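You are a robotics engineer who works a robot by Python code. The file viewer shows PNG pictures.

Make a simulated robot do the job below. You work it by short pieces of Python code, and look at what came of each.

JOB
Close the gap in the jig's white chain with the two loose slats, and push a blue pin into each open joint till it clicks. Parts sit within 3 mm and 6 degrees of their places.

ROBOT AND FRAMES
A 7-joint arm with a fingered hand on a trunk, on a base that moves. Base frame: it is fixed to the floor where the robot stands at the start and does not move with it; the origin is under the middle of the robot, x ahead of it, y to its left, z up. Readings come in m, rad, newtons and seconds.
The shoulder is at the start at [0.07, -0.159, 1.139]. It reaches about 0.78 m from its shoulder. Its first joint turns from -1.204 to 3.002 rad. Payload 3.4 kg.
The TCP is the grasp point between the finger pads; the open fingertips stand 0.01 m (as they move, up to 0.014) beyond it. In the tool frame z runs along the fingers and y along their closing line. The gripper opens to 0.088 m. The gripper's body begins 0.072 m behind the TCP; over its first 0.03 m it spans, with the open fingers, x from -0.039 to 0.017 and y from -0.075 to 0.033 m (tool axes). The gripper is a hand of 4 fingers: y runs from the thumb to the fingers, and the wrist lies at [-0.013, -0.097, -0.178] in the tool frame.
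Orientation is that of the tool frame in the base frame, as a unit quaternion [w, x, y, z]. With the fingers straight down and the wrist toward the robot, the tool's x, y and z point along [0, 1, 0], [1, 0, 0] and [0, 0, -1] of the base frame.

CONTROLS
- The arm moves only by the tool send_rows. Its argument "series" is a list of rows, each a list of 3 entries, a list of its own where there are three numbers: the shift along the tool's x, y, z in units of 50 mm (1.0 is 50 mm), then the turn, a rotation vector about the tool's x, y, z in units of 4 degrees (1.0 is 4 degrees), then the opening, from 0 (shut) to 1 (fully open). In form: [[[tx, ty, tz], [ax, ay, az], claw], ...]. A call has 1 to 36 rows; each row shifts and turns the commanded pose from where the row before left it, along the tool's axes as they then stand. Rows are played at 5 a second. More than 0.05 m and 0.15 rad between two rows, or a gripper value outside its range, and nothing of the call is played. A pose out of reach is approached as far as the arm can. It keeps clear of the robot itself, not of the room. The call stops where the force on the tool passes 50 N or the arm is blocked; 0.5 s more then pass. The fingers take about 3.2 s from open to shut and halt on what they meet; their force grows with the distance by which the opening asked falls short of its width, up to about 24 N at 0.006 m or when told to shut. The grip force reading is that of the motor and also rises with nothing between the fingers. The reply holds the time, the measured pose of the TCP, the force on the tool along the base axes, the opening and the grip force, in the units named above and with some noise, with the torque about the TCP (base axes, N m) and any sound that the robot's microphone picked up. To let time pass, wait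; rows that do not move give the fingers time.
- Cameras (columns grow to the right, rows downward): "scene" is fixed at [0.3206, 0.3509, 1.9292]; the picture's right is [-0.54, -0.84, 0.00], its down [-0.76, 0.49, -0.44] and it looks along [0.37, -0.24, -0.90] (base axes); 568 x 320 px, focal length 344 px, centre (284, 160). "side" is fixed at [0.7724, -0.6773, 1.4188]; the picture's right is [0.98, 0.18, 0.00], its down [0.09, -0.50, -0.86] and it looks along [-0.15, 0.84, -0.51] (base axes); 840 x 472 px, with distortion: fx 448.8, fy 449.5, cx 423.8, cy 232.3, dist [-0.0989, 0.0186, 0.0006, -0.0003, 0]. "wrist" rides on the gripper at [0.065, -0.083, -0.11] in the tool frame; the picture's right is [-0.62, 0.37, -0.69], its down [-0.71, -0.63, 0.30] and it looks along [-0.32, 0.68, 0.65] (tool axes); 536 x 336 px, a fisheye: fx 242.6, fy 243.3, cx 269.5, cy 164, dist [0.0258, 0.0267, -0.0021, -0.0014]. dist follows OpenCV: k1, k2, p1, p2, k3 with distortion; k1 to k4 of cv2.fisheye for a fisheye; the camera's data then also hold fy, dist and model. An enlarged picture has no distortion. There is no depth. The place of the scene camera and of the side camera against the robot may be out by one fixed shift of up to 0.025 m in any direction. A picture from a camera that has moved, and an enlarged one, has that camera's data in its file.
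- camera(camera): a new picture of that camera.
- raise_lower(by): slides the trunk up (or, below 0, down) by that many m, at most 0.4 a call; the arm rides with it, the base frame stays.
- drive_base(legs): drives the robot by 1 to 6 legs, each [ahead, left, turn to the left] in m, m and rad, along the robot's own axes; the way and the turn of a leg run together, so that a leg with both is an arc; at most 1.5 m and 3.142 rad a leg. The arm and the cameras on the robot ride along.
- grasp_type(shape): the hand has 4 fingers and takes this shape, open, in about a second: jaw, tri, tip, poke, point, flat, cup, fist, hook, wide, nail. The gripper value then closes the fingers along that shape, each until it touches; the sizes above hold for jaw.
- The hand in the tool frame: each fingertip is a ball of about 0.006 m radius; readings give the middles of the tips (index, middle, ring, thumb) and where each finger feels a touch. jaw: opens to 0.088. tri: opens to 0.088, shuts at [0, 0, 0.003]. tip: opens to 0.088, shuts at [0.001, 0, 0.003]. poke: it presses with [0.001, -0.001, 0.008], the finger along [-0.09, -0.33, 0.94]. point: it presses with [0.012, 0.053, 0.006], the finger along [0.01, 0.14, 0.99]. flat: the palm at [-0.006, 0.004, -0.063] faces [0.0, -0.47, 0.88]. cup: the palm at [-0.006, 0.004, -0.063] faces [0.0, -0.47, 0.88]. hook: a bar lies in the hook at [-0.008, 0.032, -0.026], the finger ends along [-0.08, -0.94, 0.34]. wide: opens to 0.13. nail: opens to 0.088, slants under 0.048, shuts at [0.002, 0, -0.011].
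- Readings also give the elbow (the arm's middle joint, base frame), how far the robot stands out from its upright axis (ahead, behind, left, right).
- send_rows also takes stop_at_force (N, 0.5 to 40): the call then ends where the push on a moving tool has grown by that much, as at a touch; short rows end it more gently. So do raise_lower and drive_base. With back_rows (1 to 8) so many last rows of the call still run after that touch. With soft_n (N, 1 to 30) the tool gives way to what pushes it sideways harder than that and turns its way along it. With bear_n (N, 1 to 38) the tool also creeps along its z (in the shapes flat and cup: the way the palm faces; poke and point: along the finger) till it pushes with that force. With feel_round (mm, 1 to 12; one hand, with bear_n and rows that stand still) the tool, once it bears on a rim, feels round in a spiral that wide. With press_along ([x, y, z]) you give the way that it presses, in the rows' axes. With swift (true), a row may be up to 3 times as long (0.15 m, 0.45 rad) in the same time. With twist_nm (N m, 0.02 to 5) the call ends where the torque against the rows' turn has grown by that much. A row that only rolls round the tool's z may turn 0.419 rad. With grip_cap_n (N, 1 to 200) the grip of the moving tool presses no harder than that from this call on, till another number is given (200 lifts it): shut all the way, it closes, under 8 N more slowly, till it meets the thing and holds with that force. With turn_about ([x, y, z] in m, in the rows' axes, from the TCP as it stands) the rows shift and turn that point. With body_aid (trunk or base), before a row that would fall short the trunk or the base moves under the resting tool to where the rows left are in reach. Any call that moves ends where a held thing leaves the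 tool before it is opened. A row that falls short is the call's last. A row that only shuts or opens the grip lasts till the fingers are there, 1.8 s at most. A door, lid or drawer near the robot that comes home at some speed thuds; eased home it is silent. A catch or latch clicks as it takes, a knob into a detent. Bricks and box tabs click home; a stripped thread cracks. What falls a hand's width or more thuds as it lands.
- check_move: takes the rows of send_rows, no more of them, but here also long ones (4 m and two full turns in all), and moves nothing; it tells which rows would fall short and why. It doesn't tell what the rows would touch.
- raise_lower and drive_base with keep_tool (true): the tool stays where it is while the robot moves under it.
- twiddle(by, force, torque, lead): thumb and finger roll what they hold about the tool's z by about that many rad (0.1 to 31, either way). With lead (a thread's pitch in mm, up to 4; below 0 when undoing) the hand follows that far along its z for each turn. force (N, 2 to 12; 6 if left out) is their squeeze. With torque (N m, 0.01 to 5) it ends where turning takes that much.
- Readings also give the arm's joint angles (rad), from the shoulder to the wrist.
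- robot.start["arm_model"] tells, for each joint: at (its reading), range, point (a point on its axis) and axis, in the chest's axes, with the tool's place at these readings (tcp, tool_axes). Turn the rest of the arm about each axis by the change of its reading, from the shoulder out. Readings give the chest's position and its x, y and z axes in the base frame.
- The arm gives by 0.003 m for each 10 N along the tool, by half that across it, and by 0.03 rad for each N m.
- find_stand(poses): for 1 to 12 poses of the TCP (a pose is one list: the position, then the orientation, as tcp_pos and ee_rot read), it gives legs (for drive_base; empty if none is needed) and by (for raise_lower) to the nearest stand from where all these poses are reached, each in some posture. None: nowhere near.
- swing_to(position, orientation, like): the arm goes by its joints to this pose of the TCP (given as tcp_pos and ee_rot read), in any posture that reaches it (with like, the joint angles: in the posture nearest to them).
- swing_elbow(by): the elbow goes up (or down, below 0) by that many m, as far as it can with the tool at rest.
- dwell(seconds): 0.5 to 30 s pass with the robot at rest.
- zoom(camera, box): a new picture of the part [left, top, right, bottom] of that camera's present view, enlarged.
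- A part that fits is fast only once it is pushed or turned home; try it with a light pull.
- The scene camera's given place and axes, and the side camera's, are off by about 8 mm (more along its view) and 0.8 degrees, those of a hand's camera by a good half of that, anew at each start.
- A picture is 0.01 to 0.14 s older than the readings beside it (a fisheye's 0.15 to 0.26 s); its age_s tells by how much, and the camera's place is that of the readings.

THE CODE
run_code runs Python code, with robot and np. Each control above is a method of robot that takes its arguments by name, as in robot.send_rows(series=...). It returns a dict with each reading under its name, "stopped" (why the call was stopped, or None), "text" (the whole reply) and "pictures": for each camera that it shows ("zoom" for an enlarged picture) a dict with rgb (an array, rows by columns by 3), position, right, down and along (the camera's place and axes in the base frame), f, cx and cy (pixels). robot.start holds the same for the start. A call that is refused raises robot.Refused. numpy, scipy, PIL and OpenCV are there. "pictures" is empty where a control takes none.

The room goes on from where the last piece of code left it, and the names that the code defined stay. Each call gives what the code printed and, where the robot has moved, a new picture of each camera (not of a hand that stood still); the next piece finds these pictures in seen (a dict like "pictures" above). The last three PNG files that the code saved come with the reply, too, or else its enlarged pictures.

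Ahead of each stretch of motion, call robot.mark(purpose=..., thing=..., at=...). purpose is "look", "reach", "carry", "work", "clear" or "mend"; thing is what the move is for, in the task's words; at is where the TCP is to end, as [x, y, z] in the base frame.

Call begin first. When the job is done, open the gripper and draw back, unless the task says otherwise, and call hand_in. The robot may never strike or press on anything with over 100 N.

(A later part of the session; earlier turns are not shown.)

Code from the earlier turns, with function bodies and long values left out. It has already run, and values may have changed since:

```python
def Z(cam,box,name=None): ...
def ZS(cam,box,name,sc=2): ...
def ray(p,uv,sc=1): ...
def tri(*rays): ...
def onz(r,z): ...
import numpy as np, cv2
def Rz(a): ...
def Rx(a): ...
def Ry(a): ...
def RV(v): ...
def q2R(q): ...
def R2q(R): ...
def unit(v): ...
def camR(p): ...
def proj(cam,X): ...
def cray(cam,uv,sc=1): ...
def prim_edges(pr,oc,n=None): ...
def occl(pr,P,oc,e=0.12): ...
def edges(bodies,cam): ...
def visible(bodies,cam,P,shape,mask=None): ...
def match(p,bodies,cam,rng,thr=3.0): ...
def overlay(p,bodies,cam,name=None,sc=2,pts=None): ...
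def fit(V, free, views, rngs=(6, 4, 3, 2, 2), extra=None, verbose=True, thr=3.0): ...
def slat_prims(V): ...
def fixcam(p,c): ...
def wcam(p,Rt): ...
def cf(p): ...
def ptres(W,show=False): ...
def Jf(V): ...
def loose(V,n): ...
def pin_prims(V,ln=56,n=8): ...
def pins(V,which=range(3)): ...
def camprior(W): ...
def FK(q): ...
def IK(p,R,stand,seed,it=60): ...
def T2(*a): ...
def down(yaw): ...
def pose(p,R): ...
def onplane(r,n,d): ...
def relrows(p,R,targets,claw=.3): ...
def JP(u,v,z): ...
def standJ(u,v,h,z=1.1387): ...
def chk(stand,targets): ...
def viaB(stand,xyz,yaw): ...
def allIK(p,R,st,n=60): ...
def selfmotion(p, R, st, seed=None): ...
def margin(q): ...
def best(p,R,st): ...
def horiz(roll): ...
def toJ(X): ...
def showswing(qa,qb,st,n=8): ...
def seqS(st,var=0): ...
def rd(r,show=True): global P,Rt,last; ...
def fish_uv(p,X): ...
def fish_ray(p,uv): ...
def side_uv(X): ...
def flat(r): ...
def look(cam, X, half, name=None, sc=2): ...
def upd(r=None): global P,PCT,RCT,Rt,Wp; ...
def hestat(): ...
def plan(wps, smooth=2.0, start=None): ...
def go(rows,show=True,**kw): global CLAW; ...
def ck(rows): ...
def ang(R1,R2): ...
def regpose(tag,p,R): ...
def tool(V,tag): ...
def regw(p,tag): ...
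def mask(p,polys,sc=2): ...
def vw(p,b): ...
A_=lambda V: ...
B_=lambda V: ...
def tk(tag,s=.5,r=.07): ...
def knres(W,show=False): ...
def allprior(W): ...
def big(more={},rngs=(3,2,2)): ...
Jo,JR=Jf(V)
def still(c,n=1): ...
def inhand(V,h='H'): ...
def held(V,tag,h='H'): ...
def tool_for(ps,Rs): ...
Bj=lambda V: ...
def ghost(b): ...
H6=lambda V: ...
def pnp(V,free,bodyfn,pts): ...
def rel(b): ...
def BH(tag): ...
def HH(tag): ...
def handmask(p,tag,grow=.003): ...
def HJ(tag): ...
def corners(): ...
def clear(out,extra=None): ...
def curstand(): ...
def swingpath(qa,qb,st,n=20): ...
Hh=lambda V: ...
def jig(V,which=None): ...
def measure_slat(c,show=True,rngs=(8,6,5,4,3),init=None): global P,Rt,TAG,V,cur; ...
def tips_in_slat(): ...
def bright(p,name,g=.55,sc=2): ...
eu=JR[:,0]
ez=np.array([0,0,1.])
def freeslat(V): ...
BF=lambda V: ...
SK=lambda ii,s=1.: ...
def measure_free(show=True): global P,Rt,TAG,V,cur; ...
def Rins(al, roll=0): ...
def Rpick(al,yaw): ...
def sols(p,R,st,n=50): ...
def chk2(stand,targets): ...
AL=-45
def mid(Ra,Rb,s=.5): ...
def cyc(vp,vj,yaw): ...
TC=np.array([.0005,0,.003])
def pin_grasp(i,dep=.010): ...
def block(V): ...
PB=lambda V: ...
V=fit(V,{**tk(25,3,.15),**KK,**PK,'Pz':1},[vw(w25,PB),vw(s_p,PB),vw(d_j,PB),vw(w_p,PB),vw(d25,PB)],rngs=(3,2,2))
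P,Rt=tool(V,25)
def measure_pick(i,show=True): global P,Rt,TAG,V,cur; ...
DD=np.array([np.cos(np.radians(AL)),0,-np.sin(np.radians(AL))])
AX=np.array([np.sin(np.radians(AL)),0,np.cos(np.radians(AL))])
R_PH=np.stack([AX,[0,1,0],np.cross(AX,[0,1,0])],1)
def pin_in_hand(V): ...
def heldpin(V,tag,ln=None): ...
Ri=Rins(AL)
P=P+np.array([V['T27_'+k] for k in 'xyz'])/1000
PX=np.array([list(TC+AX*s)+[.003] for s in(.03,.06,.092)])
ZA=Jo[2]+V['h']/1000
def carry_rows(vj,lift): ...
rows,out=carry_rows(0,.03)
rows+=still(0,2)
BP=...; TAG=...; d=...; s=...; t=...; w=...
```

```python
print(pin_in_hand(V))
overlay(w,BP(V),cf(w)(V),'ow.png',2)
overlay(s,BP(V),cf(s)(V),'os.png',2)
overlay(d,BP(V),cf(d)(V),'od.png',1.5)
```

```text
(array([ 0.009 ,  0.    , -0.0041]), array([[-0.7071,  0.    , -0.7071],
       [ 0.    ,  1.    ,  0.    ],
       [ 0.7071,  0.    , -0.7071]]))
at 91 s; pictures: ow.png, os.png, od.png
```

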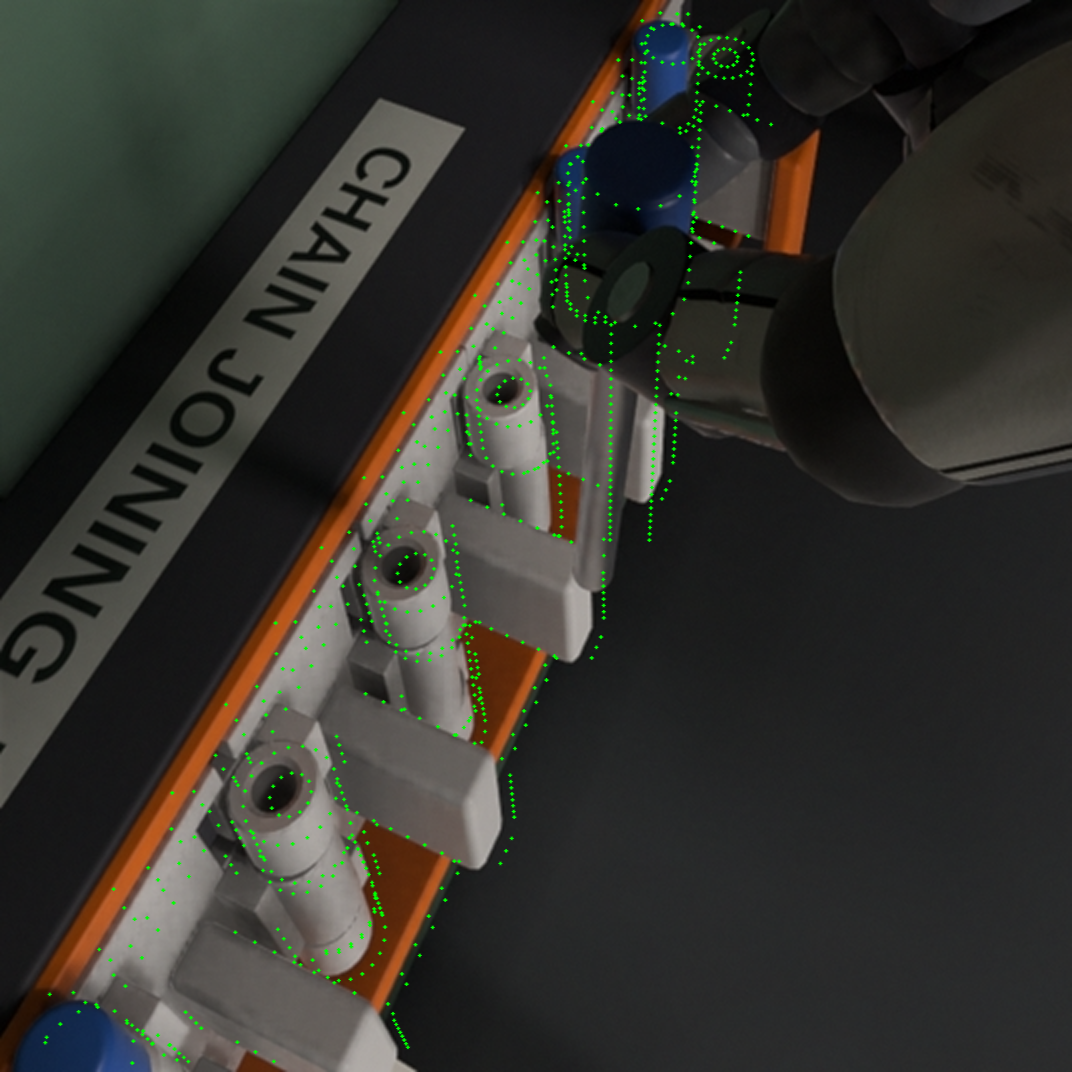

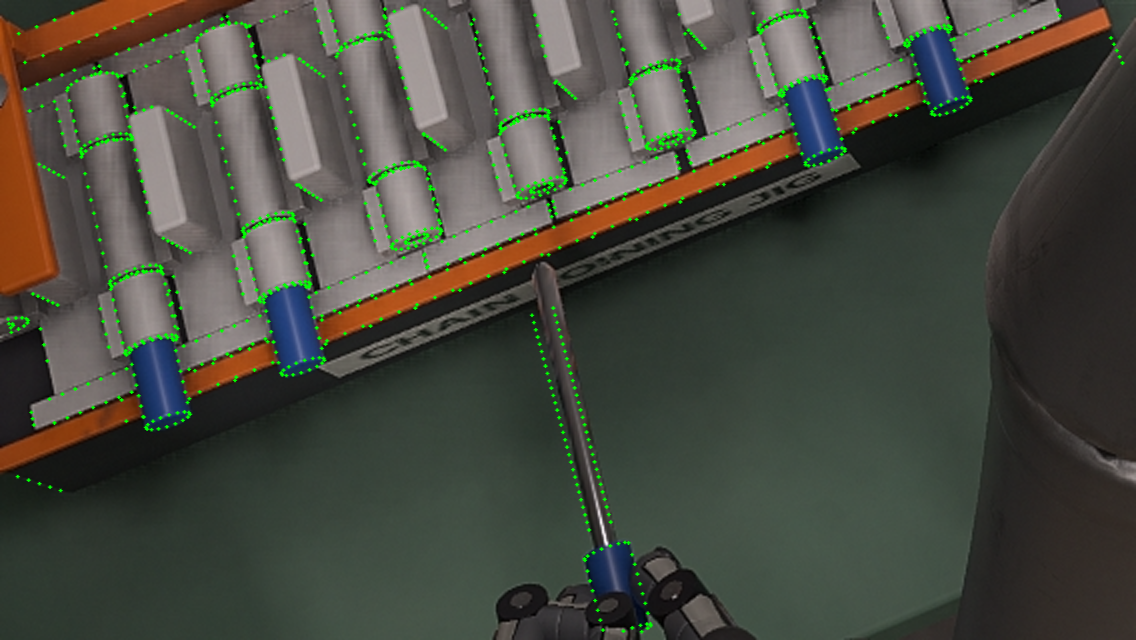

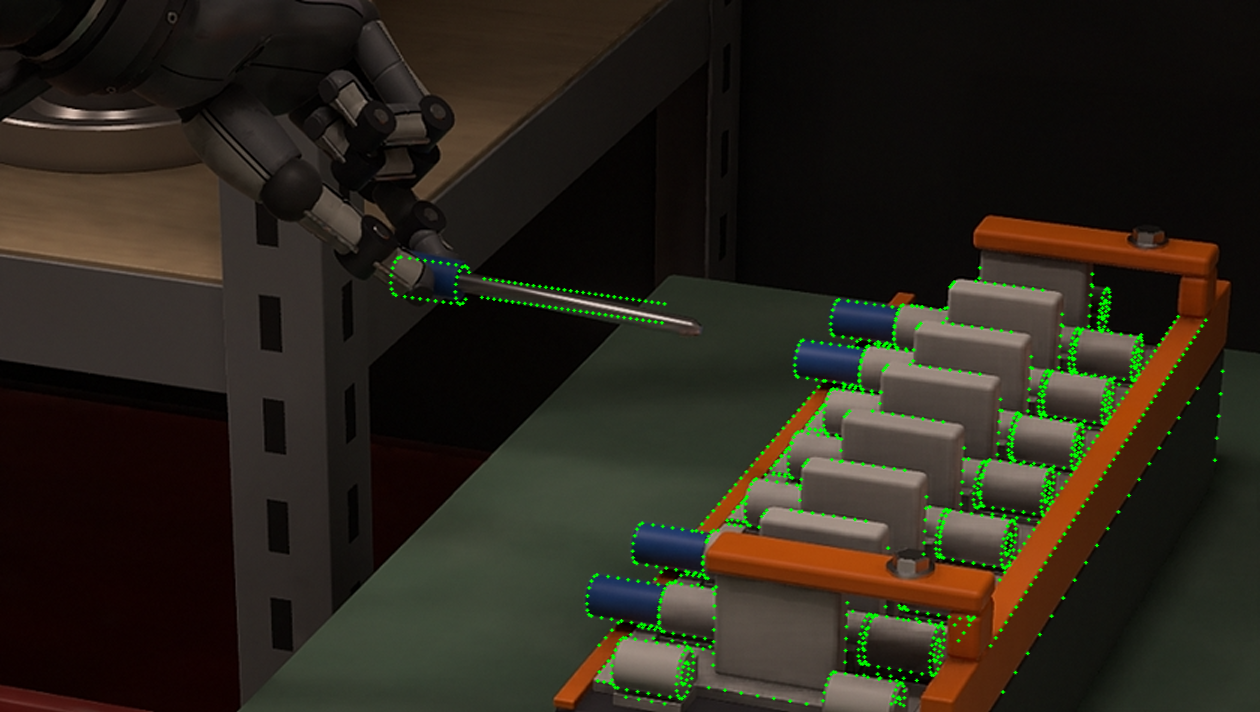

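```python
mask(w,[[(530,330),(540,240),(575,160),(620,110),(680,85),(750,0),(1072,0),(1072,520),(880,520),(690,440),(640,400),(620,600),(570,600),(585,375)]])
V=fit(V,tk(t,3,.3),[vw(w,jig)],rngs=(10,8,6,5,4,3,2,2))
print(T2((w,(592,580),2),(s,(543,263),2),(d,(700,329),1.5)))
overlay(w,jig(V),cf(w)(V),'ow.png',2)
tipX=T2((w,(592,580),2),(s,(543,263),2),(d,(700,329),1.5))
```

```text
n/med [(634, 0.27)]
T28_x=0.47(0.17), T28_y=2.00(0.16), T28_z=2.77(0.15), T28_a=-0.01(0.03), T28_b=0.18(0.05), T28_c=0.09(0.06)
(array([0.6153, 0.4964, 0.9491]), [0.3, 0.2, 0.2])
at 91 s; pictures: ow.png
```

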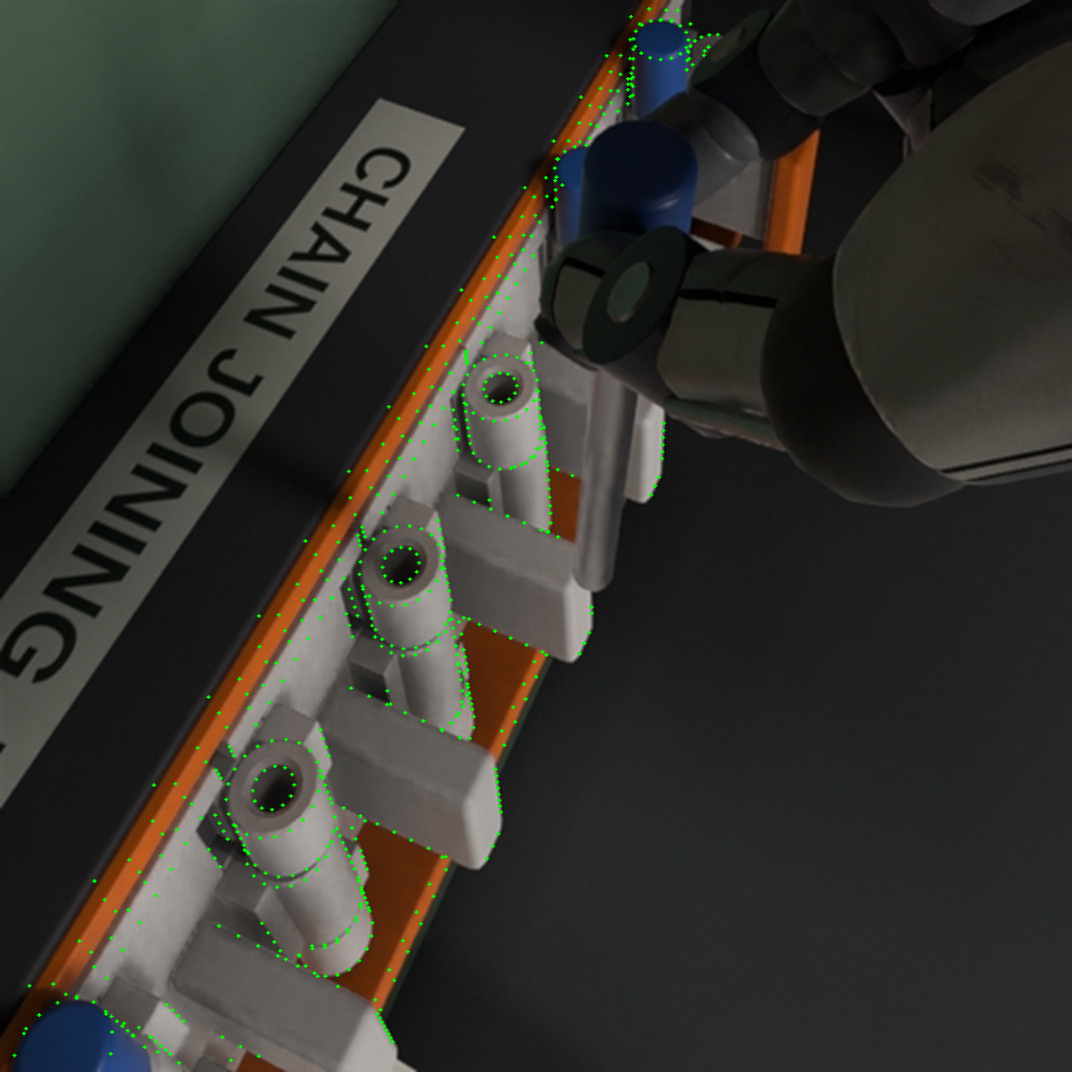

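```python
print(toJ(tipX[0]))
o,R=tool(V,t); tp=R.T@(tipX[0]-o); print('tip in tool',tp*1000,' pin-frame',R_PH.T@(tp-TC)*1000)
pc=(tipX[0]+o+R@TC)/2
s2=look('scene',pc,45); d2=look('side',pc,50); w2=regw(look('wrist',pc-.02*eu,55),t)
V['PL']=108.
V=pnp(V,{'Gp':5,'Gq':5,'PL':10},lambda W:(lambda b:(b[0]+b[1][:,0]*W['PL']/1000,b[1],b[2]))(heldpin(W,t)),[(w,(0,0,0),(592,580),2),(s,(0,0,0),(543,263),2),(d,(0,0,0),(700,329),1.5)])
HP=lambda V:[heldpin(V,t)]
overlay(w2,HP(V),cf(w2)(V),'ow.png',2)
overlay(s2,HP(V),cf(s2)(V),'os.png',2)
overlay(d2,HP(V),cf(d2)(V),'od.png',1.5)
```

```text
[-0.0694 -0.0005  0.9491]
tip in tool [-57.7912  -3.1309  69.6624]  pin-frame [88.3555 -3.1309 -5.9194]
n/med []
Gp=3.14(0.17), Gq=-1.95(0.17), PL=99.54(0.34)
[-0.6  0.3 -0.7  0.1 -0.1 -0.6]
at 91 s; pictures: ow.png, os.png, od.png
```

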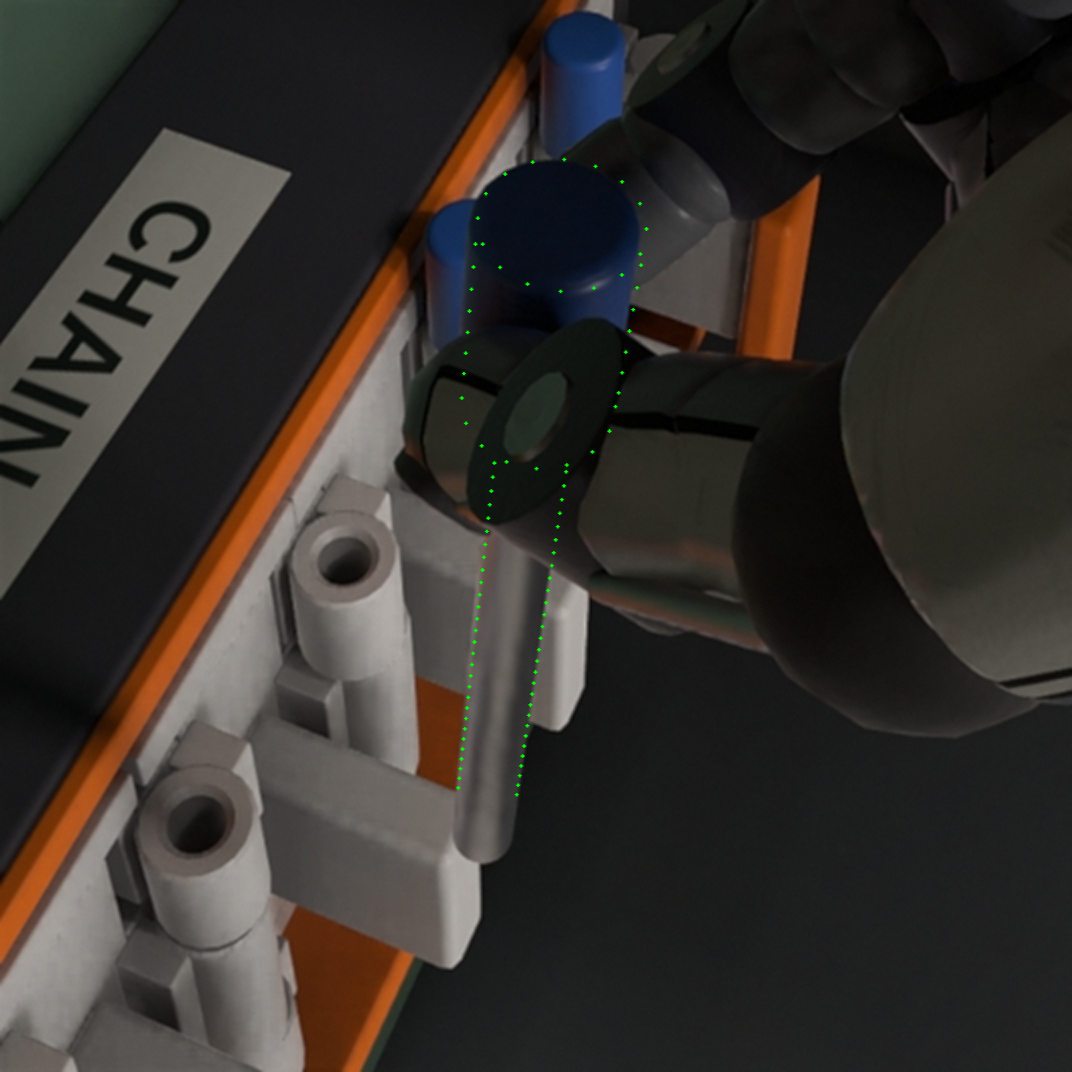

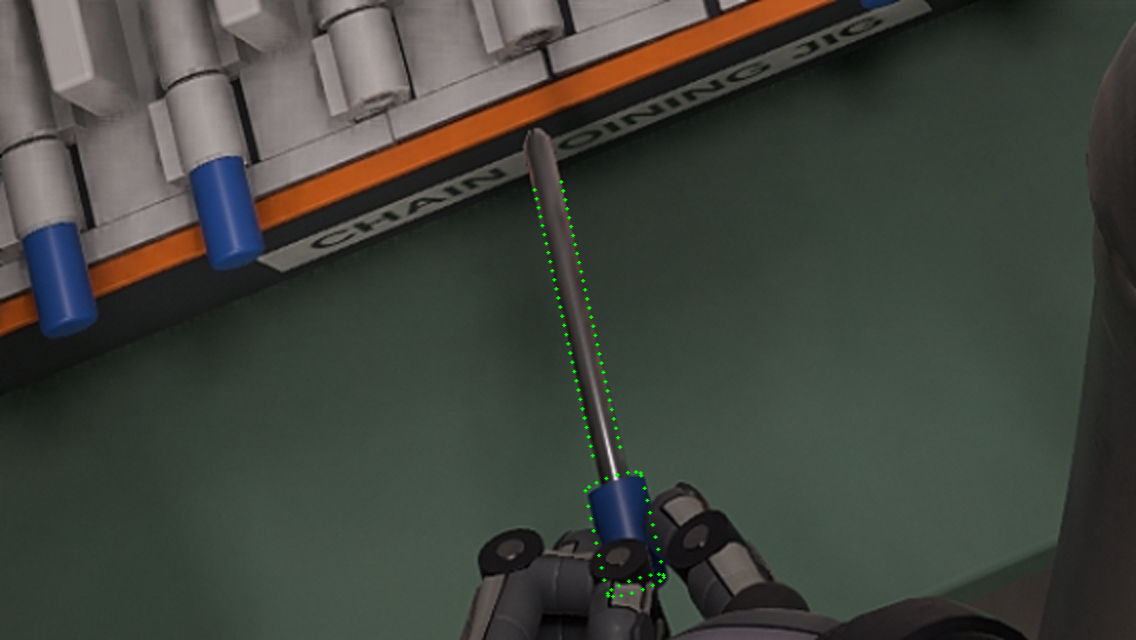

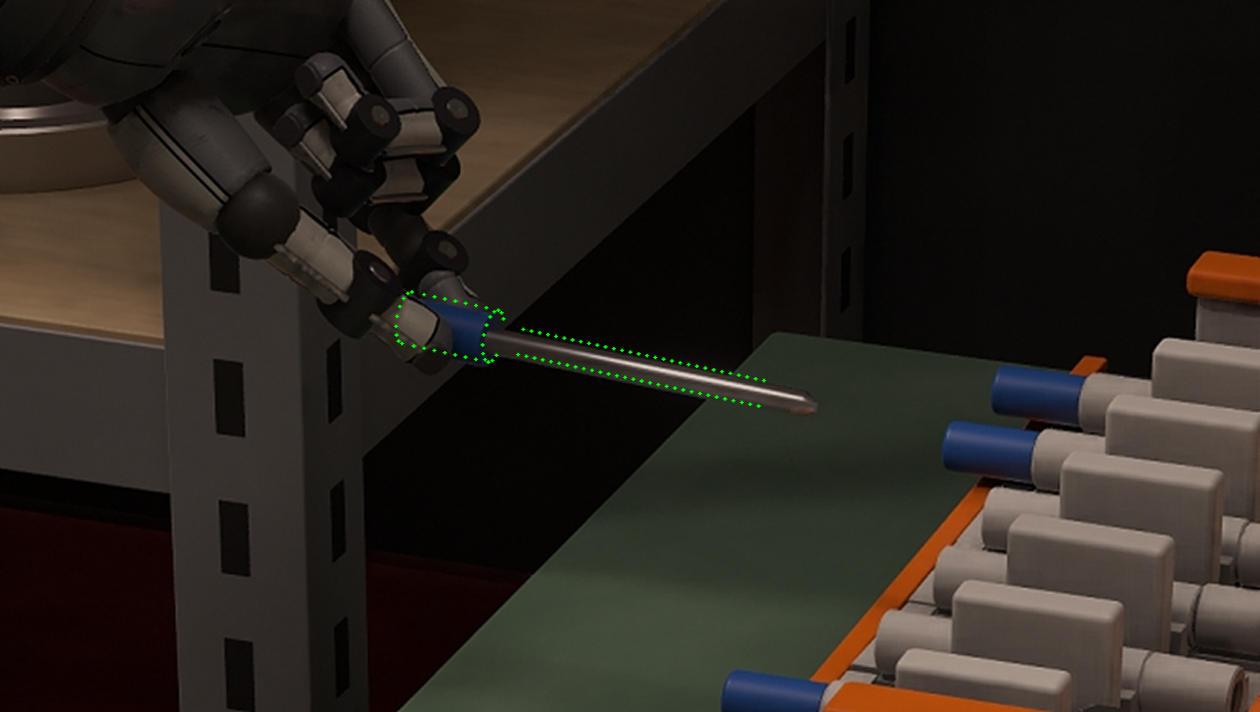

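```python
mask(w2,[[(385,470),(410,370),(460,325),(590,312),(640,335),(850,340),(1072,100),(1072,740),(750,690),(580,600),(470,540)]])
mask(s2,[[(460,640),(480,530),(590,530),(640,535),(655,480),(720,480),(800,640)]])
mask(d2,[[(100,0),(500,0),(490,295),(425,290),(452,330),(452,375),(400,380),(100,150)]],1.5)
GK={'Ga':2,'Gy':2,'Gc':2,'Gp':3,'Gq':3}
V=fit(V,GK,[vw(w2,HP),vw(s2,HP),vw(d2,HP)],rngs=(4,3,2,2))
def pinline(V,t):
    b=heldpin(V,t); tip=b[0]+b[1][:,0]*V['PL']/1000; a=JR.T@b[1][:,0]
    h=toJ(b[0]); q=toJ(tip)
    print('head end u,v,dz',np.round([h[0]*1e3,h[1]*1e3,(h[2]-ZA)*1e3],2),' tip',np.round([q[0]*1e3,q[1]*1e3,(q[2]-ZA)*1e3],2),' yaw,pitch',np.degrees([a[1],a[2]]).round(2)); return tip
pinline(V,t)
overlay(w2,HP(V),cf(w2)(V),'ow.png',2,pts=[pinline(V,t)])
overlay(s2,HP(V),cf(s2)(V),'os.png',2,pts=[pinline(V,t)])
overlay(d2,HP(V),cf(d2)(V),'od.png',1.5,pts=[pinline(V,t)])
print(ZA, V['Jz']+V['h'], toJ(Jf(V)[0]))
```

```text
n/med [(59, 0.51), (68, 0.26), (63, 1.5)]
Ga=-11.45(0.13), Gy=-0.60(0.10), Gc=-1.30(0.05), Gp=3.21(0.08), Gq=-1.21(0.14)
head end u,v,dz [-169.18    2.88   42.67]  tip [-69.85   0.22  36.84]  yaw,pitch [-1.53 -3.36]
head end u,v,dz [-169.18    2.88   42.67]  tip [-69.85   0.22  36.84]  yaw,pitch [-1.53 -3.36]
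head end u,v,dz [-169.18    2.88   42.67]  tip [-69.85   0.22  36.84]  yaw,pitch [-1.53 -3.36]
head end u,v,dz [-169.18    2.88   42.67]  tip [-69.85   0.22  36.84]  yaw,pitch [-1.53 -3.36]
0.9119971013608472 911.9971013608473 [0.     0.     0.9008]
at 91 s; pictures: ow.png, os.png, od.png
```

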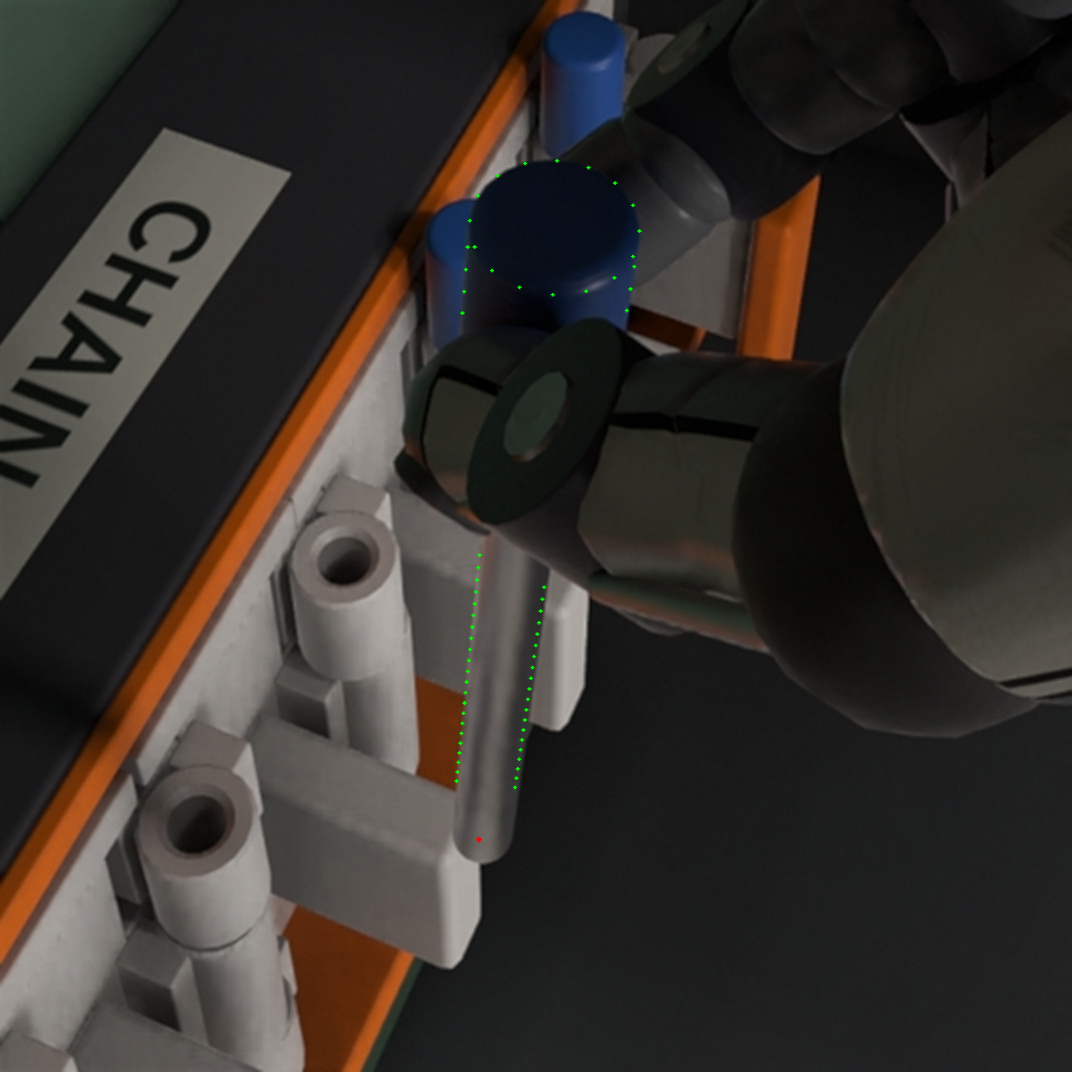

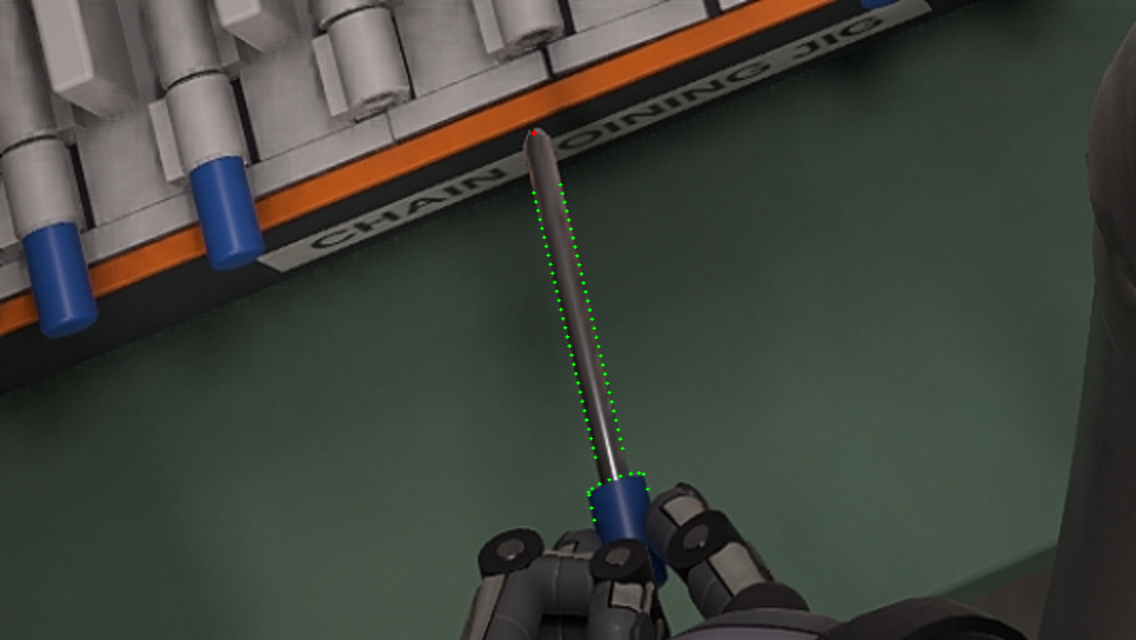

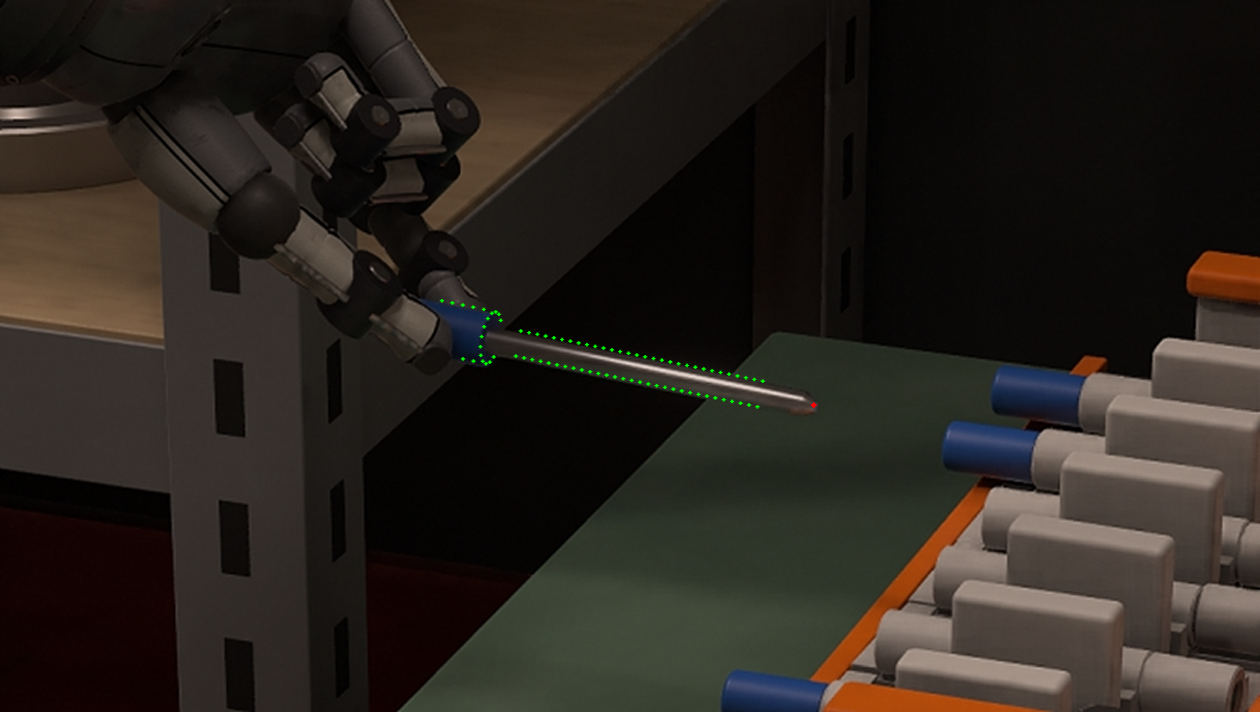

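```python
V['Gq']=-1.4
P,Rt=tool(V,t)
def pinpose(u,v,dz=0,yaw=0,pitch=0,R0=None):
    # hand pose that puts the pin's tip at (u,v,ZA+dz), the pin along u
    R0=Rt if R0 is None else R0
    p,Rq=pin_in_hand(V); a=R0@Rq[:,0]; b=JR@np.array([1,np.tan(np.radians(yaw)),np.tan(np.radians(pitch))]); b/=np.linalg.norm(b)
    c=np.cross(a,b); R=RV(c/np.linalg.norm(c)*np.arcsin(np.linalg.norm(c)))@R0
    return JP(u,v,ZA+dz)-R@(p+Rq[:,0]*V['PL']/1000),R
p1,R1=pinpose(-.050,.0011,.002); p2,R2=pinpose(-.043,.0011,0)
rows,out=plan([(p1,R1,0,.010,.03),(p2,R2,0,.004)])
print(len(rows),toJ(p2)); ck(rows)
robot.mark(purpose='carry',thing='first blue pin',at=[float(x) for x in p2])
r=go(rows+still(0,2))
```

```text
9 [-0.1331  0.0016  0.9157]
9 rows: every row is in reach
time_s: 93.0
tcp_pos: [0.5523, 0.5071, 0.9139]
contact_force: [-0.3, -0.3, 0.5]
mean force: [0.1, -0.05, -0.19]
ft_torque: [0.01, 0.01, 0.01]
width: 0.0068
grasp_force: 6.8
fingertips: [[0.0011, 0.0098, 0.0038], [-0.008, -0.0019, -0.0504], [-0.021, -0.0045, -0.0554], [-0.0001, -0.0096, 0.0021]]
touch: [[0.001, 0.0056, 0.0042], -, -, [0.0015, -0.0061, 0.0027]]
joint angles: [1.906, -0.161, 0.74, 1.95, 0.428, 1.152, -1.796]
elbow: [0.4998, 0.2745, 1.2752]
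joints allow a turn about the tool's z of: [1.396, -0.698]
stopped: None | P [0.553  0.5083 0.9134] jig [-0.1329 -0.0002  0.9134]
at 93 s; pictures: scene, wrist, side
```

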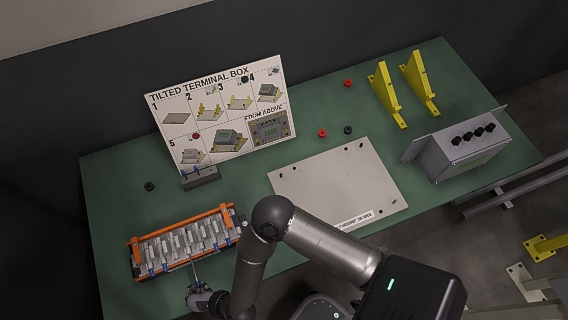

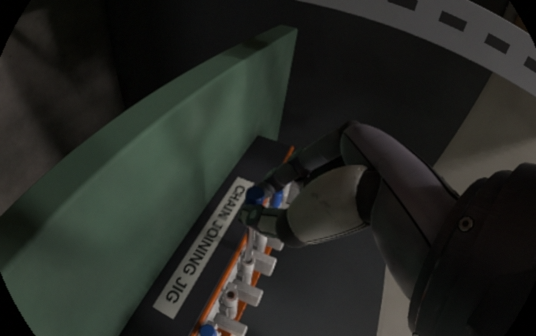

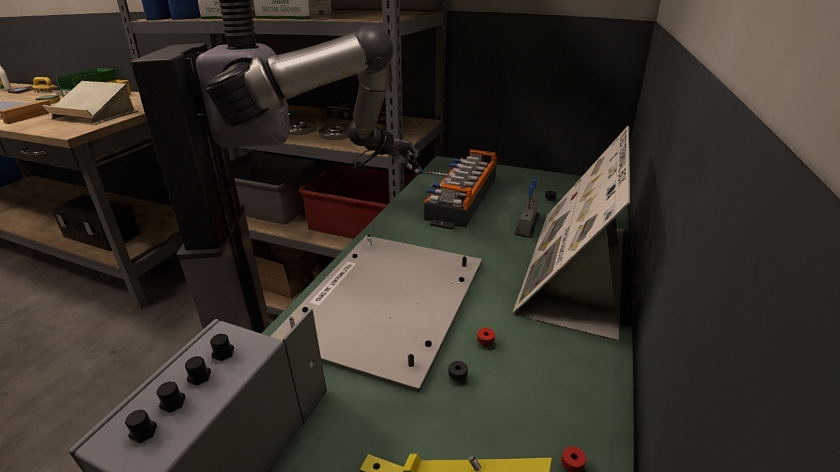

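```python
def measure_pin(vj,show=True,fitG=True,slats=None):
    global TAG,t,V,P,Rt,w,w2,s2,d2
    t0=t; TAG+=1; t=TAG
    X=JP(-.05,vj,ZA)
    w=regw(look('wrist',X,75),t)
    for k in 'xyz': V[f'T{t}_{k}']=V[f'T{t0}_{k}']
    handmask(w,t,.001)
    V=fit(V,tk(t,3,.3),[vw(w,lambda V:[ghost(heldpin(V,t,V['PL']))]+jig(V))],rngs=(8,6,5,4,3,2,2)); P,Rt=tool(V,t)
    pc=(X+P)/2
    w2=regw(look('wrist',pc,45),t); s2=look('scene',pc+.01*eu,45); d2=look('side',pc+.01*eu,50)
    for p in (w2,s2,d2): handmask(p,t,.0005)
    if fitG: V=fit(V,{'Ga':1,'Gy':.5,'Gc':.5,'Gp':1.5,'Gq':1.5},[vw(p,lambda V:[heldpin(V,t)]+[ghost(b) for b in jig(V)]) for p in (w2,s2,d2)],rngs=(5,4,3,2,2))
    tip=pinline(V,t)
    if show:
        for p,n,sc in((w2,'ow.png',2),(s2,'os.png',2),(d2,'od.png',1.5)): overlay(p,[heldpin(V,t)]+[ghost(b) for b in jig(V)],cf(p)(V),n,sc,pts=[tip])
measure_pin(0)
```

```text
n/med [(349, 0.36)]
T29_x=1.51(0.34), T29_y=0.92(0.17), T29_z=1.72(0.14), T29_a=0.13(0.05), T29_b=0.24(0.06), T29_c=0.31(0.09)
n/med [(26, 0.55), (64, 0.33), (64, 0.49)]
Ga=-12.18(0.15), Gy=0.08(0.18), Gc=-1.49(0.10), Gp=3.16(0.11), Gq=-1.46(0.21)
head end u,v,dz [-141.74    1.07   -0.8 ]  tip [-42.2    1.76  -0.57]  yaw,pitch [0.4  0.14]
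at 93 s; pictures: ow.png, os.png, od.png
```

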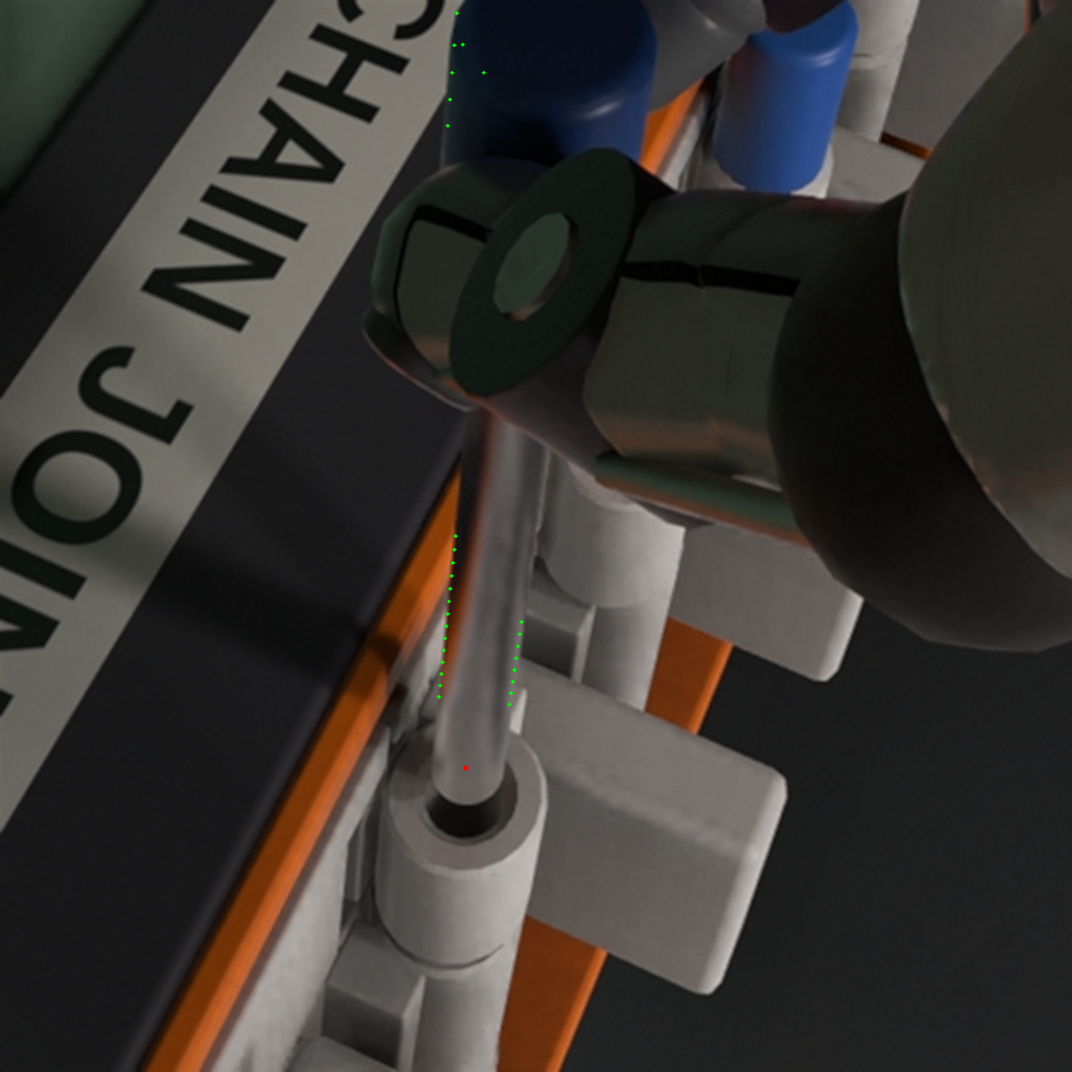

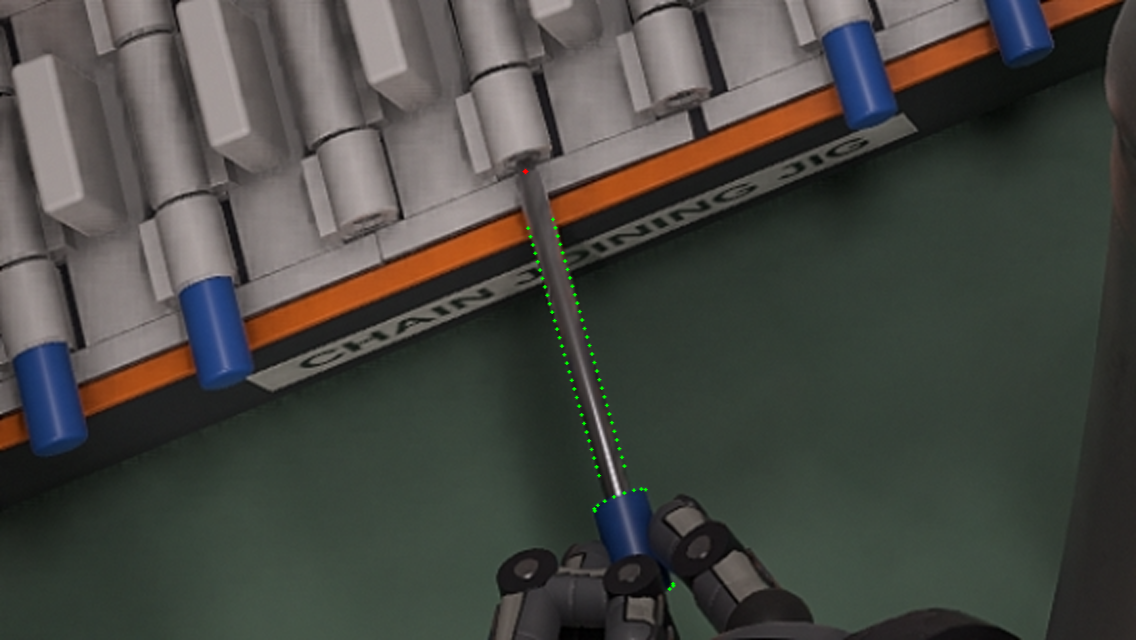

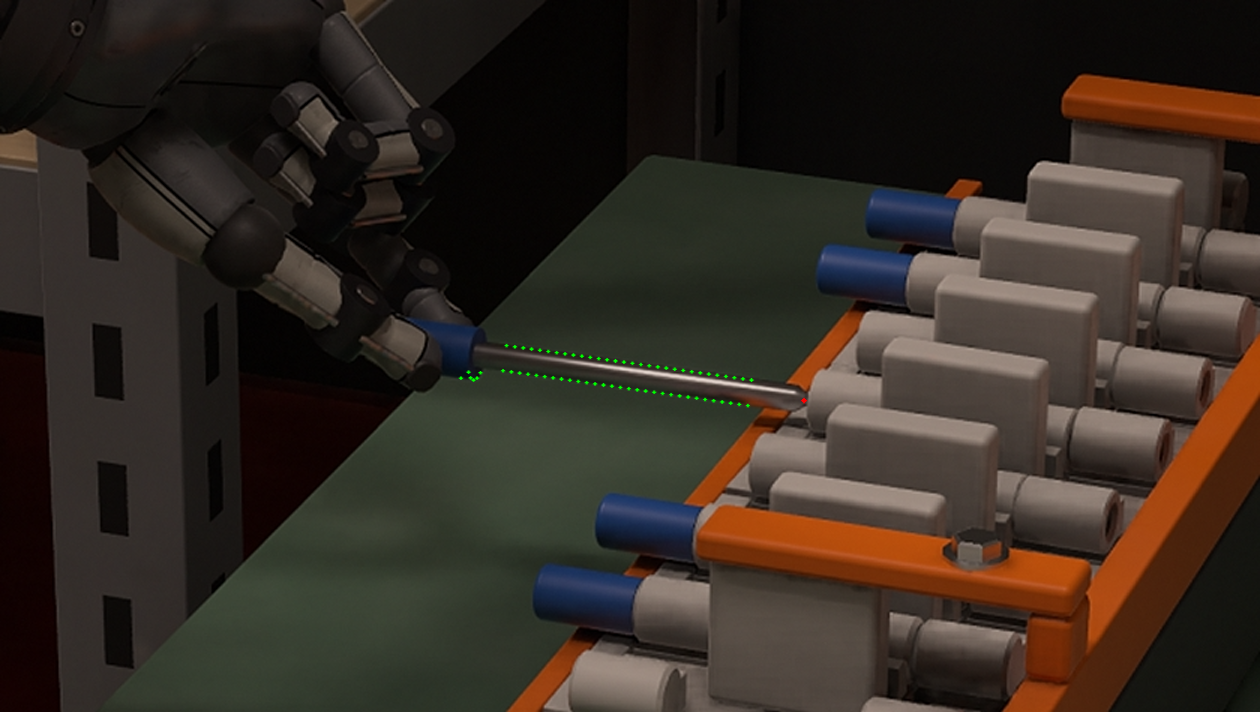

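```python
def ins_rows(pts,step=.005):
    tg=[]; p0=P; R0=Rt
    for (u,v,dz) in pts:
        p1,R1=pinpose(u,v,dz); n=max(1,int(np.ceil(np.linalg.norm(p1-p0)/step-.05)))
        tg+=[(p0+(p1-p0)*k/n,mid(R0,R1,k/n)) for k in range(1,n+1)]; p0,R0=p1,R1
    return relrows(P,Rt,tg,0),tg
rows,tg=ins_rows([(-.038,.0013,0),(-.022,.001,.0002),(-.010,.0005,.0002),(.030,.0002,.0002)])
print(len(rows)); ck(rows)
robot.mark(purpose='work',thing='first blue pin, into the middle joint',at=[float(x) for x in tg[-1][0]])
r=go(rows,stop_at_force=5)
```

```text
16
16 rows: every row is in reach
time_s: 96.1
tcp_pos: [0.5976, 0.4981, 0.9164]
contact_force: [1.3, -0.7, 0.8]
ft_torque: [0.01, -0.04, 0.02]
width: 0.0066
grasp_force: 7.1
fingertips: [[0.0005, 0.0085, 0.004], [-0.008, -0.0019, -0.0504], [-0.021, -0.0045, -0.0554], [0.0018, -0.0086, 0.0017]]
touch: [[0.002, 0.0058, 0.004], -, -, [0.0025, -0.0052, 0.0035]]
joint angles: [1.93, -0.096, 0.681, 1.894, 0.382, 1.031, -1.796]
elbow: [0.507, 0.2593, 1.2828]
joints allow a turn about the tool's z of: [1.745, -0.698]
stopped in row 13: the force on the tool changed by as much as was asked; the commanded pose now lies on the row's line, as far along as the tool got
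stopped: stopped in row 13: the force on the tool changed by as much as was asked; the commanded pose now lies on the row's line, as far along as the tool got | P [0.5971 0.4989 0.9157] jig [-0.0878 -0.0013  0.9157]
at 96 s; pictures: scene, wrist, side
```

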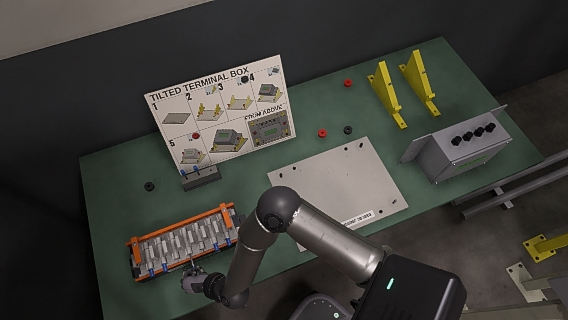

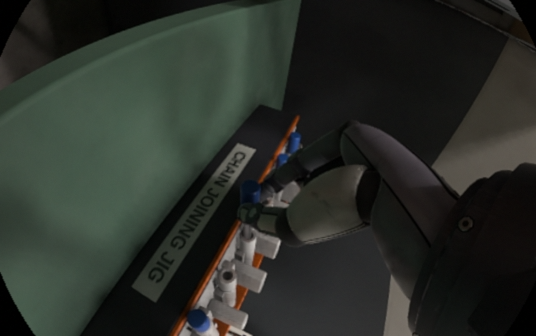

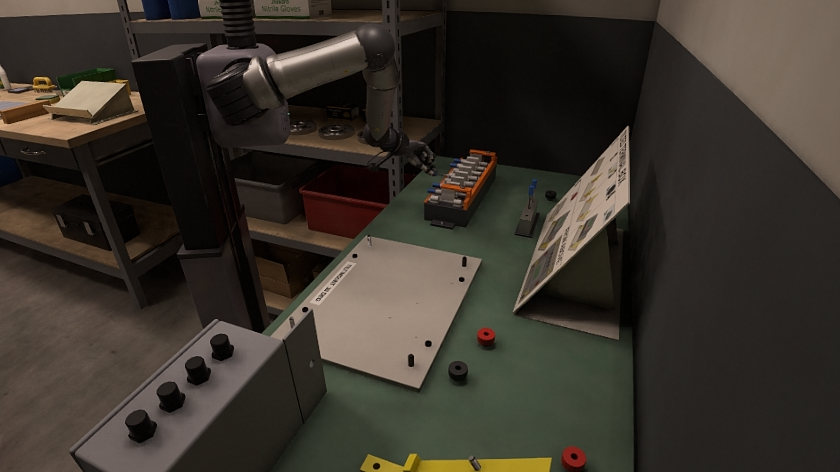

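```python
Vb=dict(V)
measure_pin(0,show=False,fitG=False)
tip=pinline(V,t)
w2=regw(look('wrist',P+.015*eu,55),t)
for p,n,sc in((w2,'ow.png',2),(s2,'os.png',2),(d2,'od.png',1.5)):
    p.pop('mask',None); overlay(p,[heldpin(V,t)]+jig(V),cf(p)(V),n,sc,pts=[tip])
```

```text
n/med [(239, 0.51)]
T30_x=1.85(0.43), T30_y=1.79(0.13), T30_z=1.95(0.13), T30_a=-0.04(0.08), T30_b=0.20(0.07), T30_c=-0.19(0.10)
head end u,v,dz [-96.52   1.06   1.72]  tip [ 3.01 -0.2   2.04]  yaw,pitch [-0.72  0.19]
head end u,v,dz [-96.52   1.06   1.72]  tip [ 3.01 -0.2   2.04]  yaw,pitch [-0.72  0.19]
at 96 s; pictures: ow.png, os.png, od.png
```

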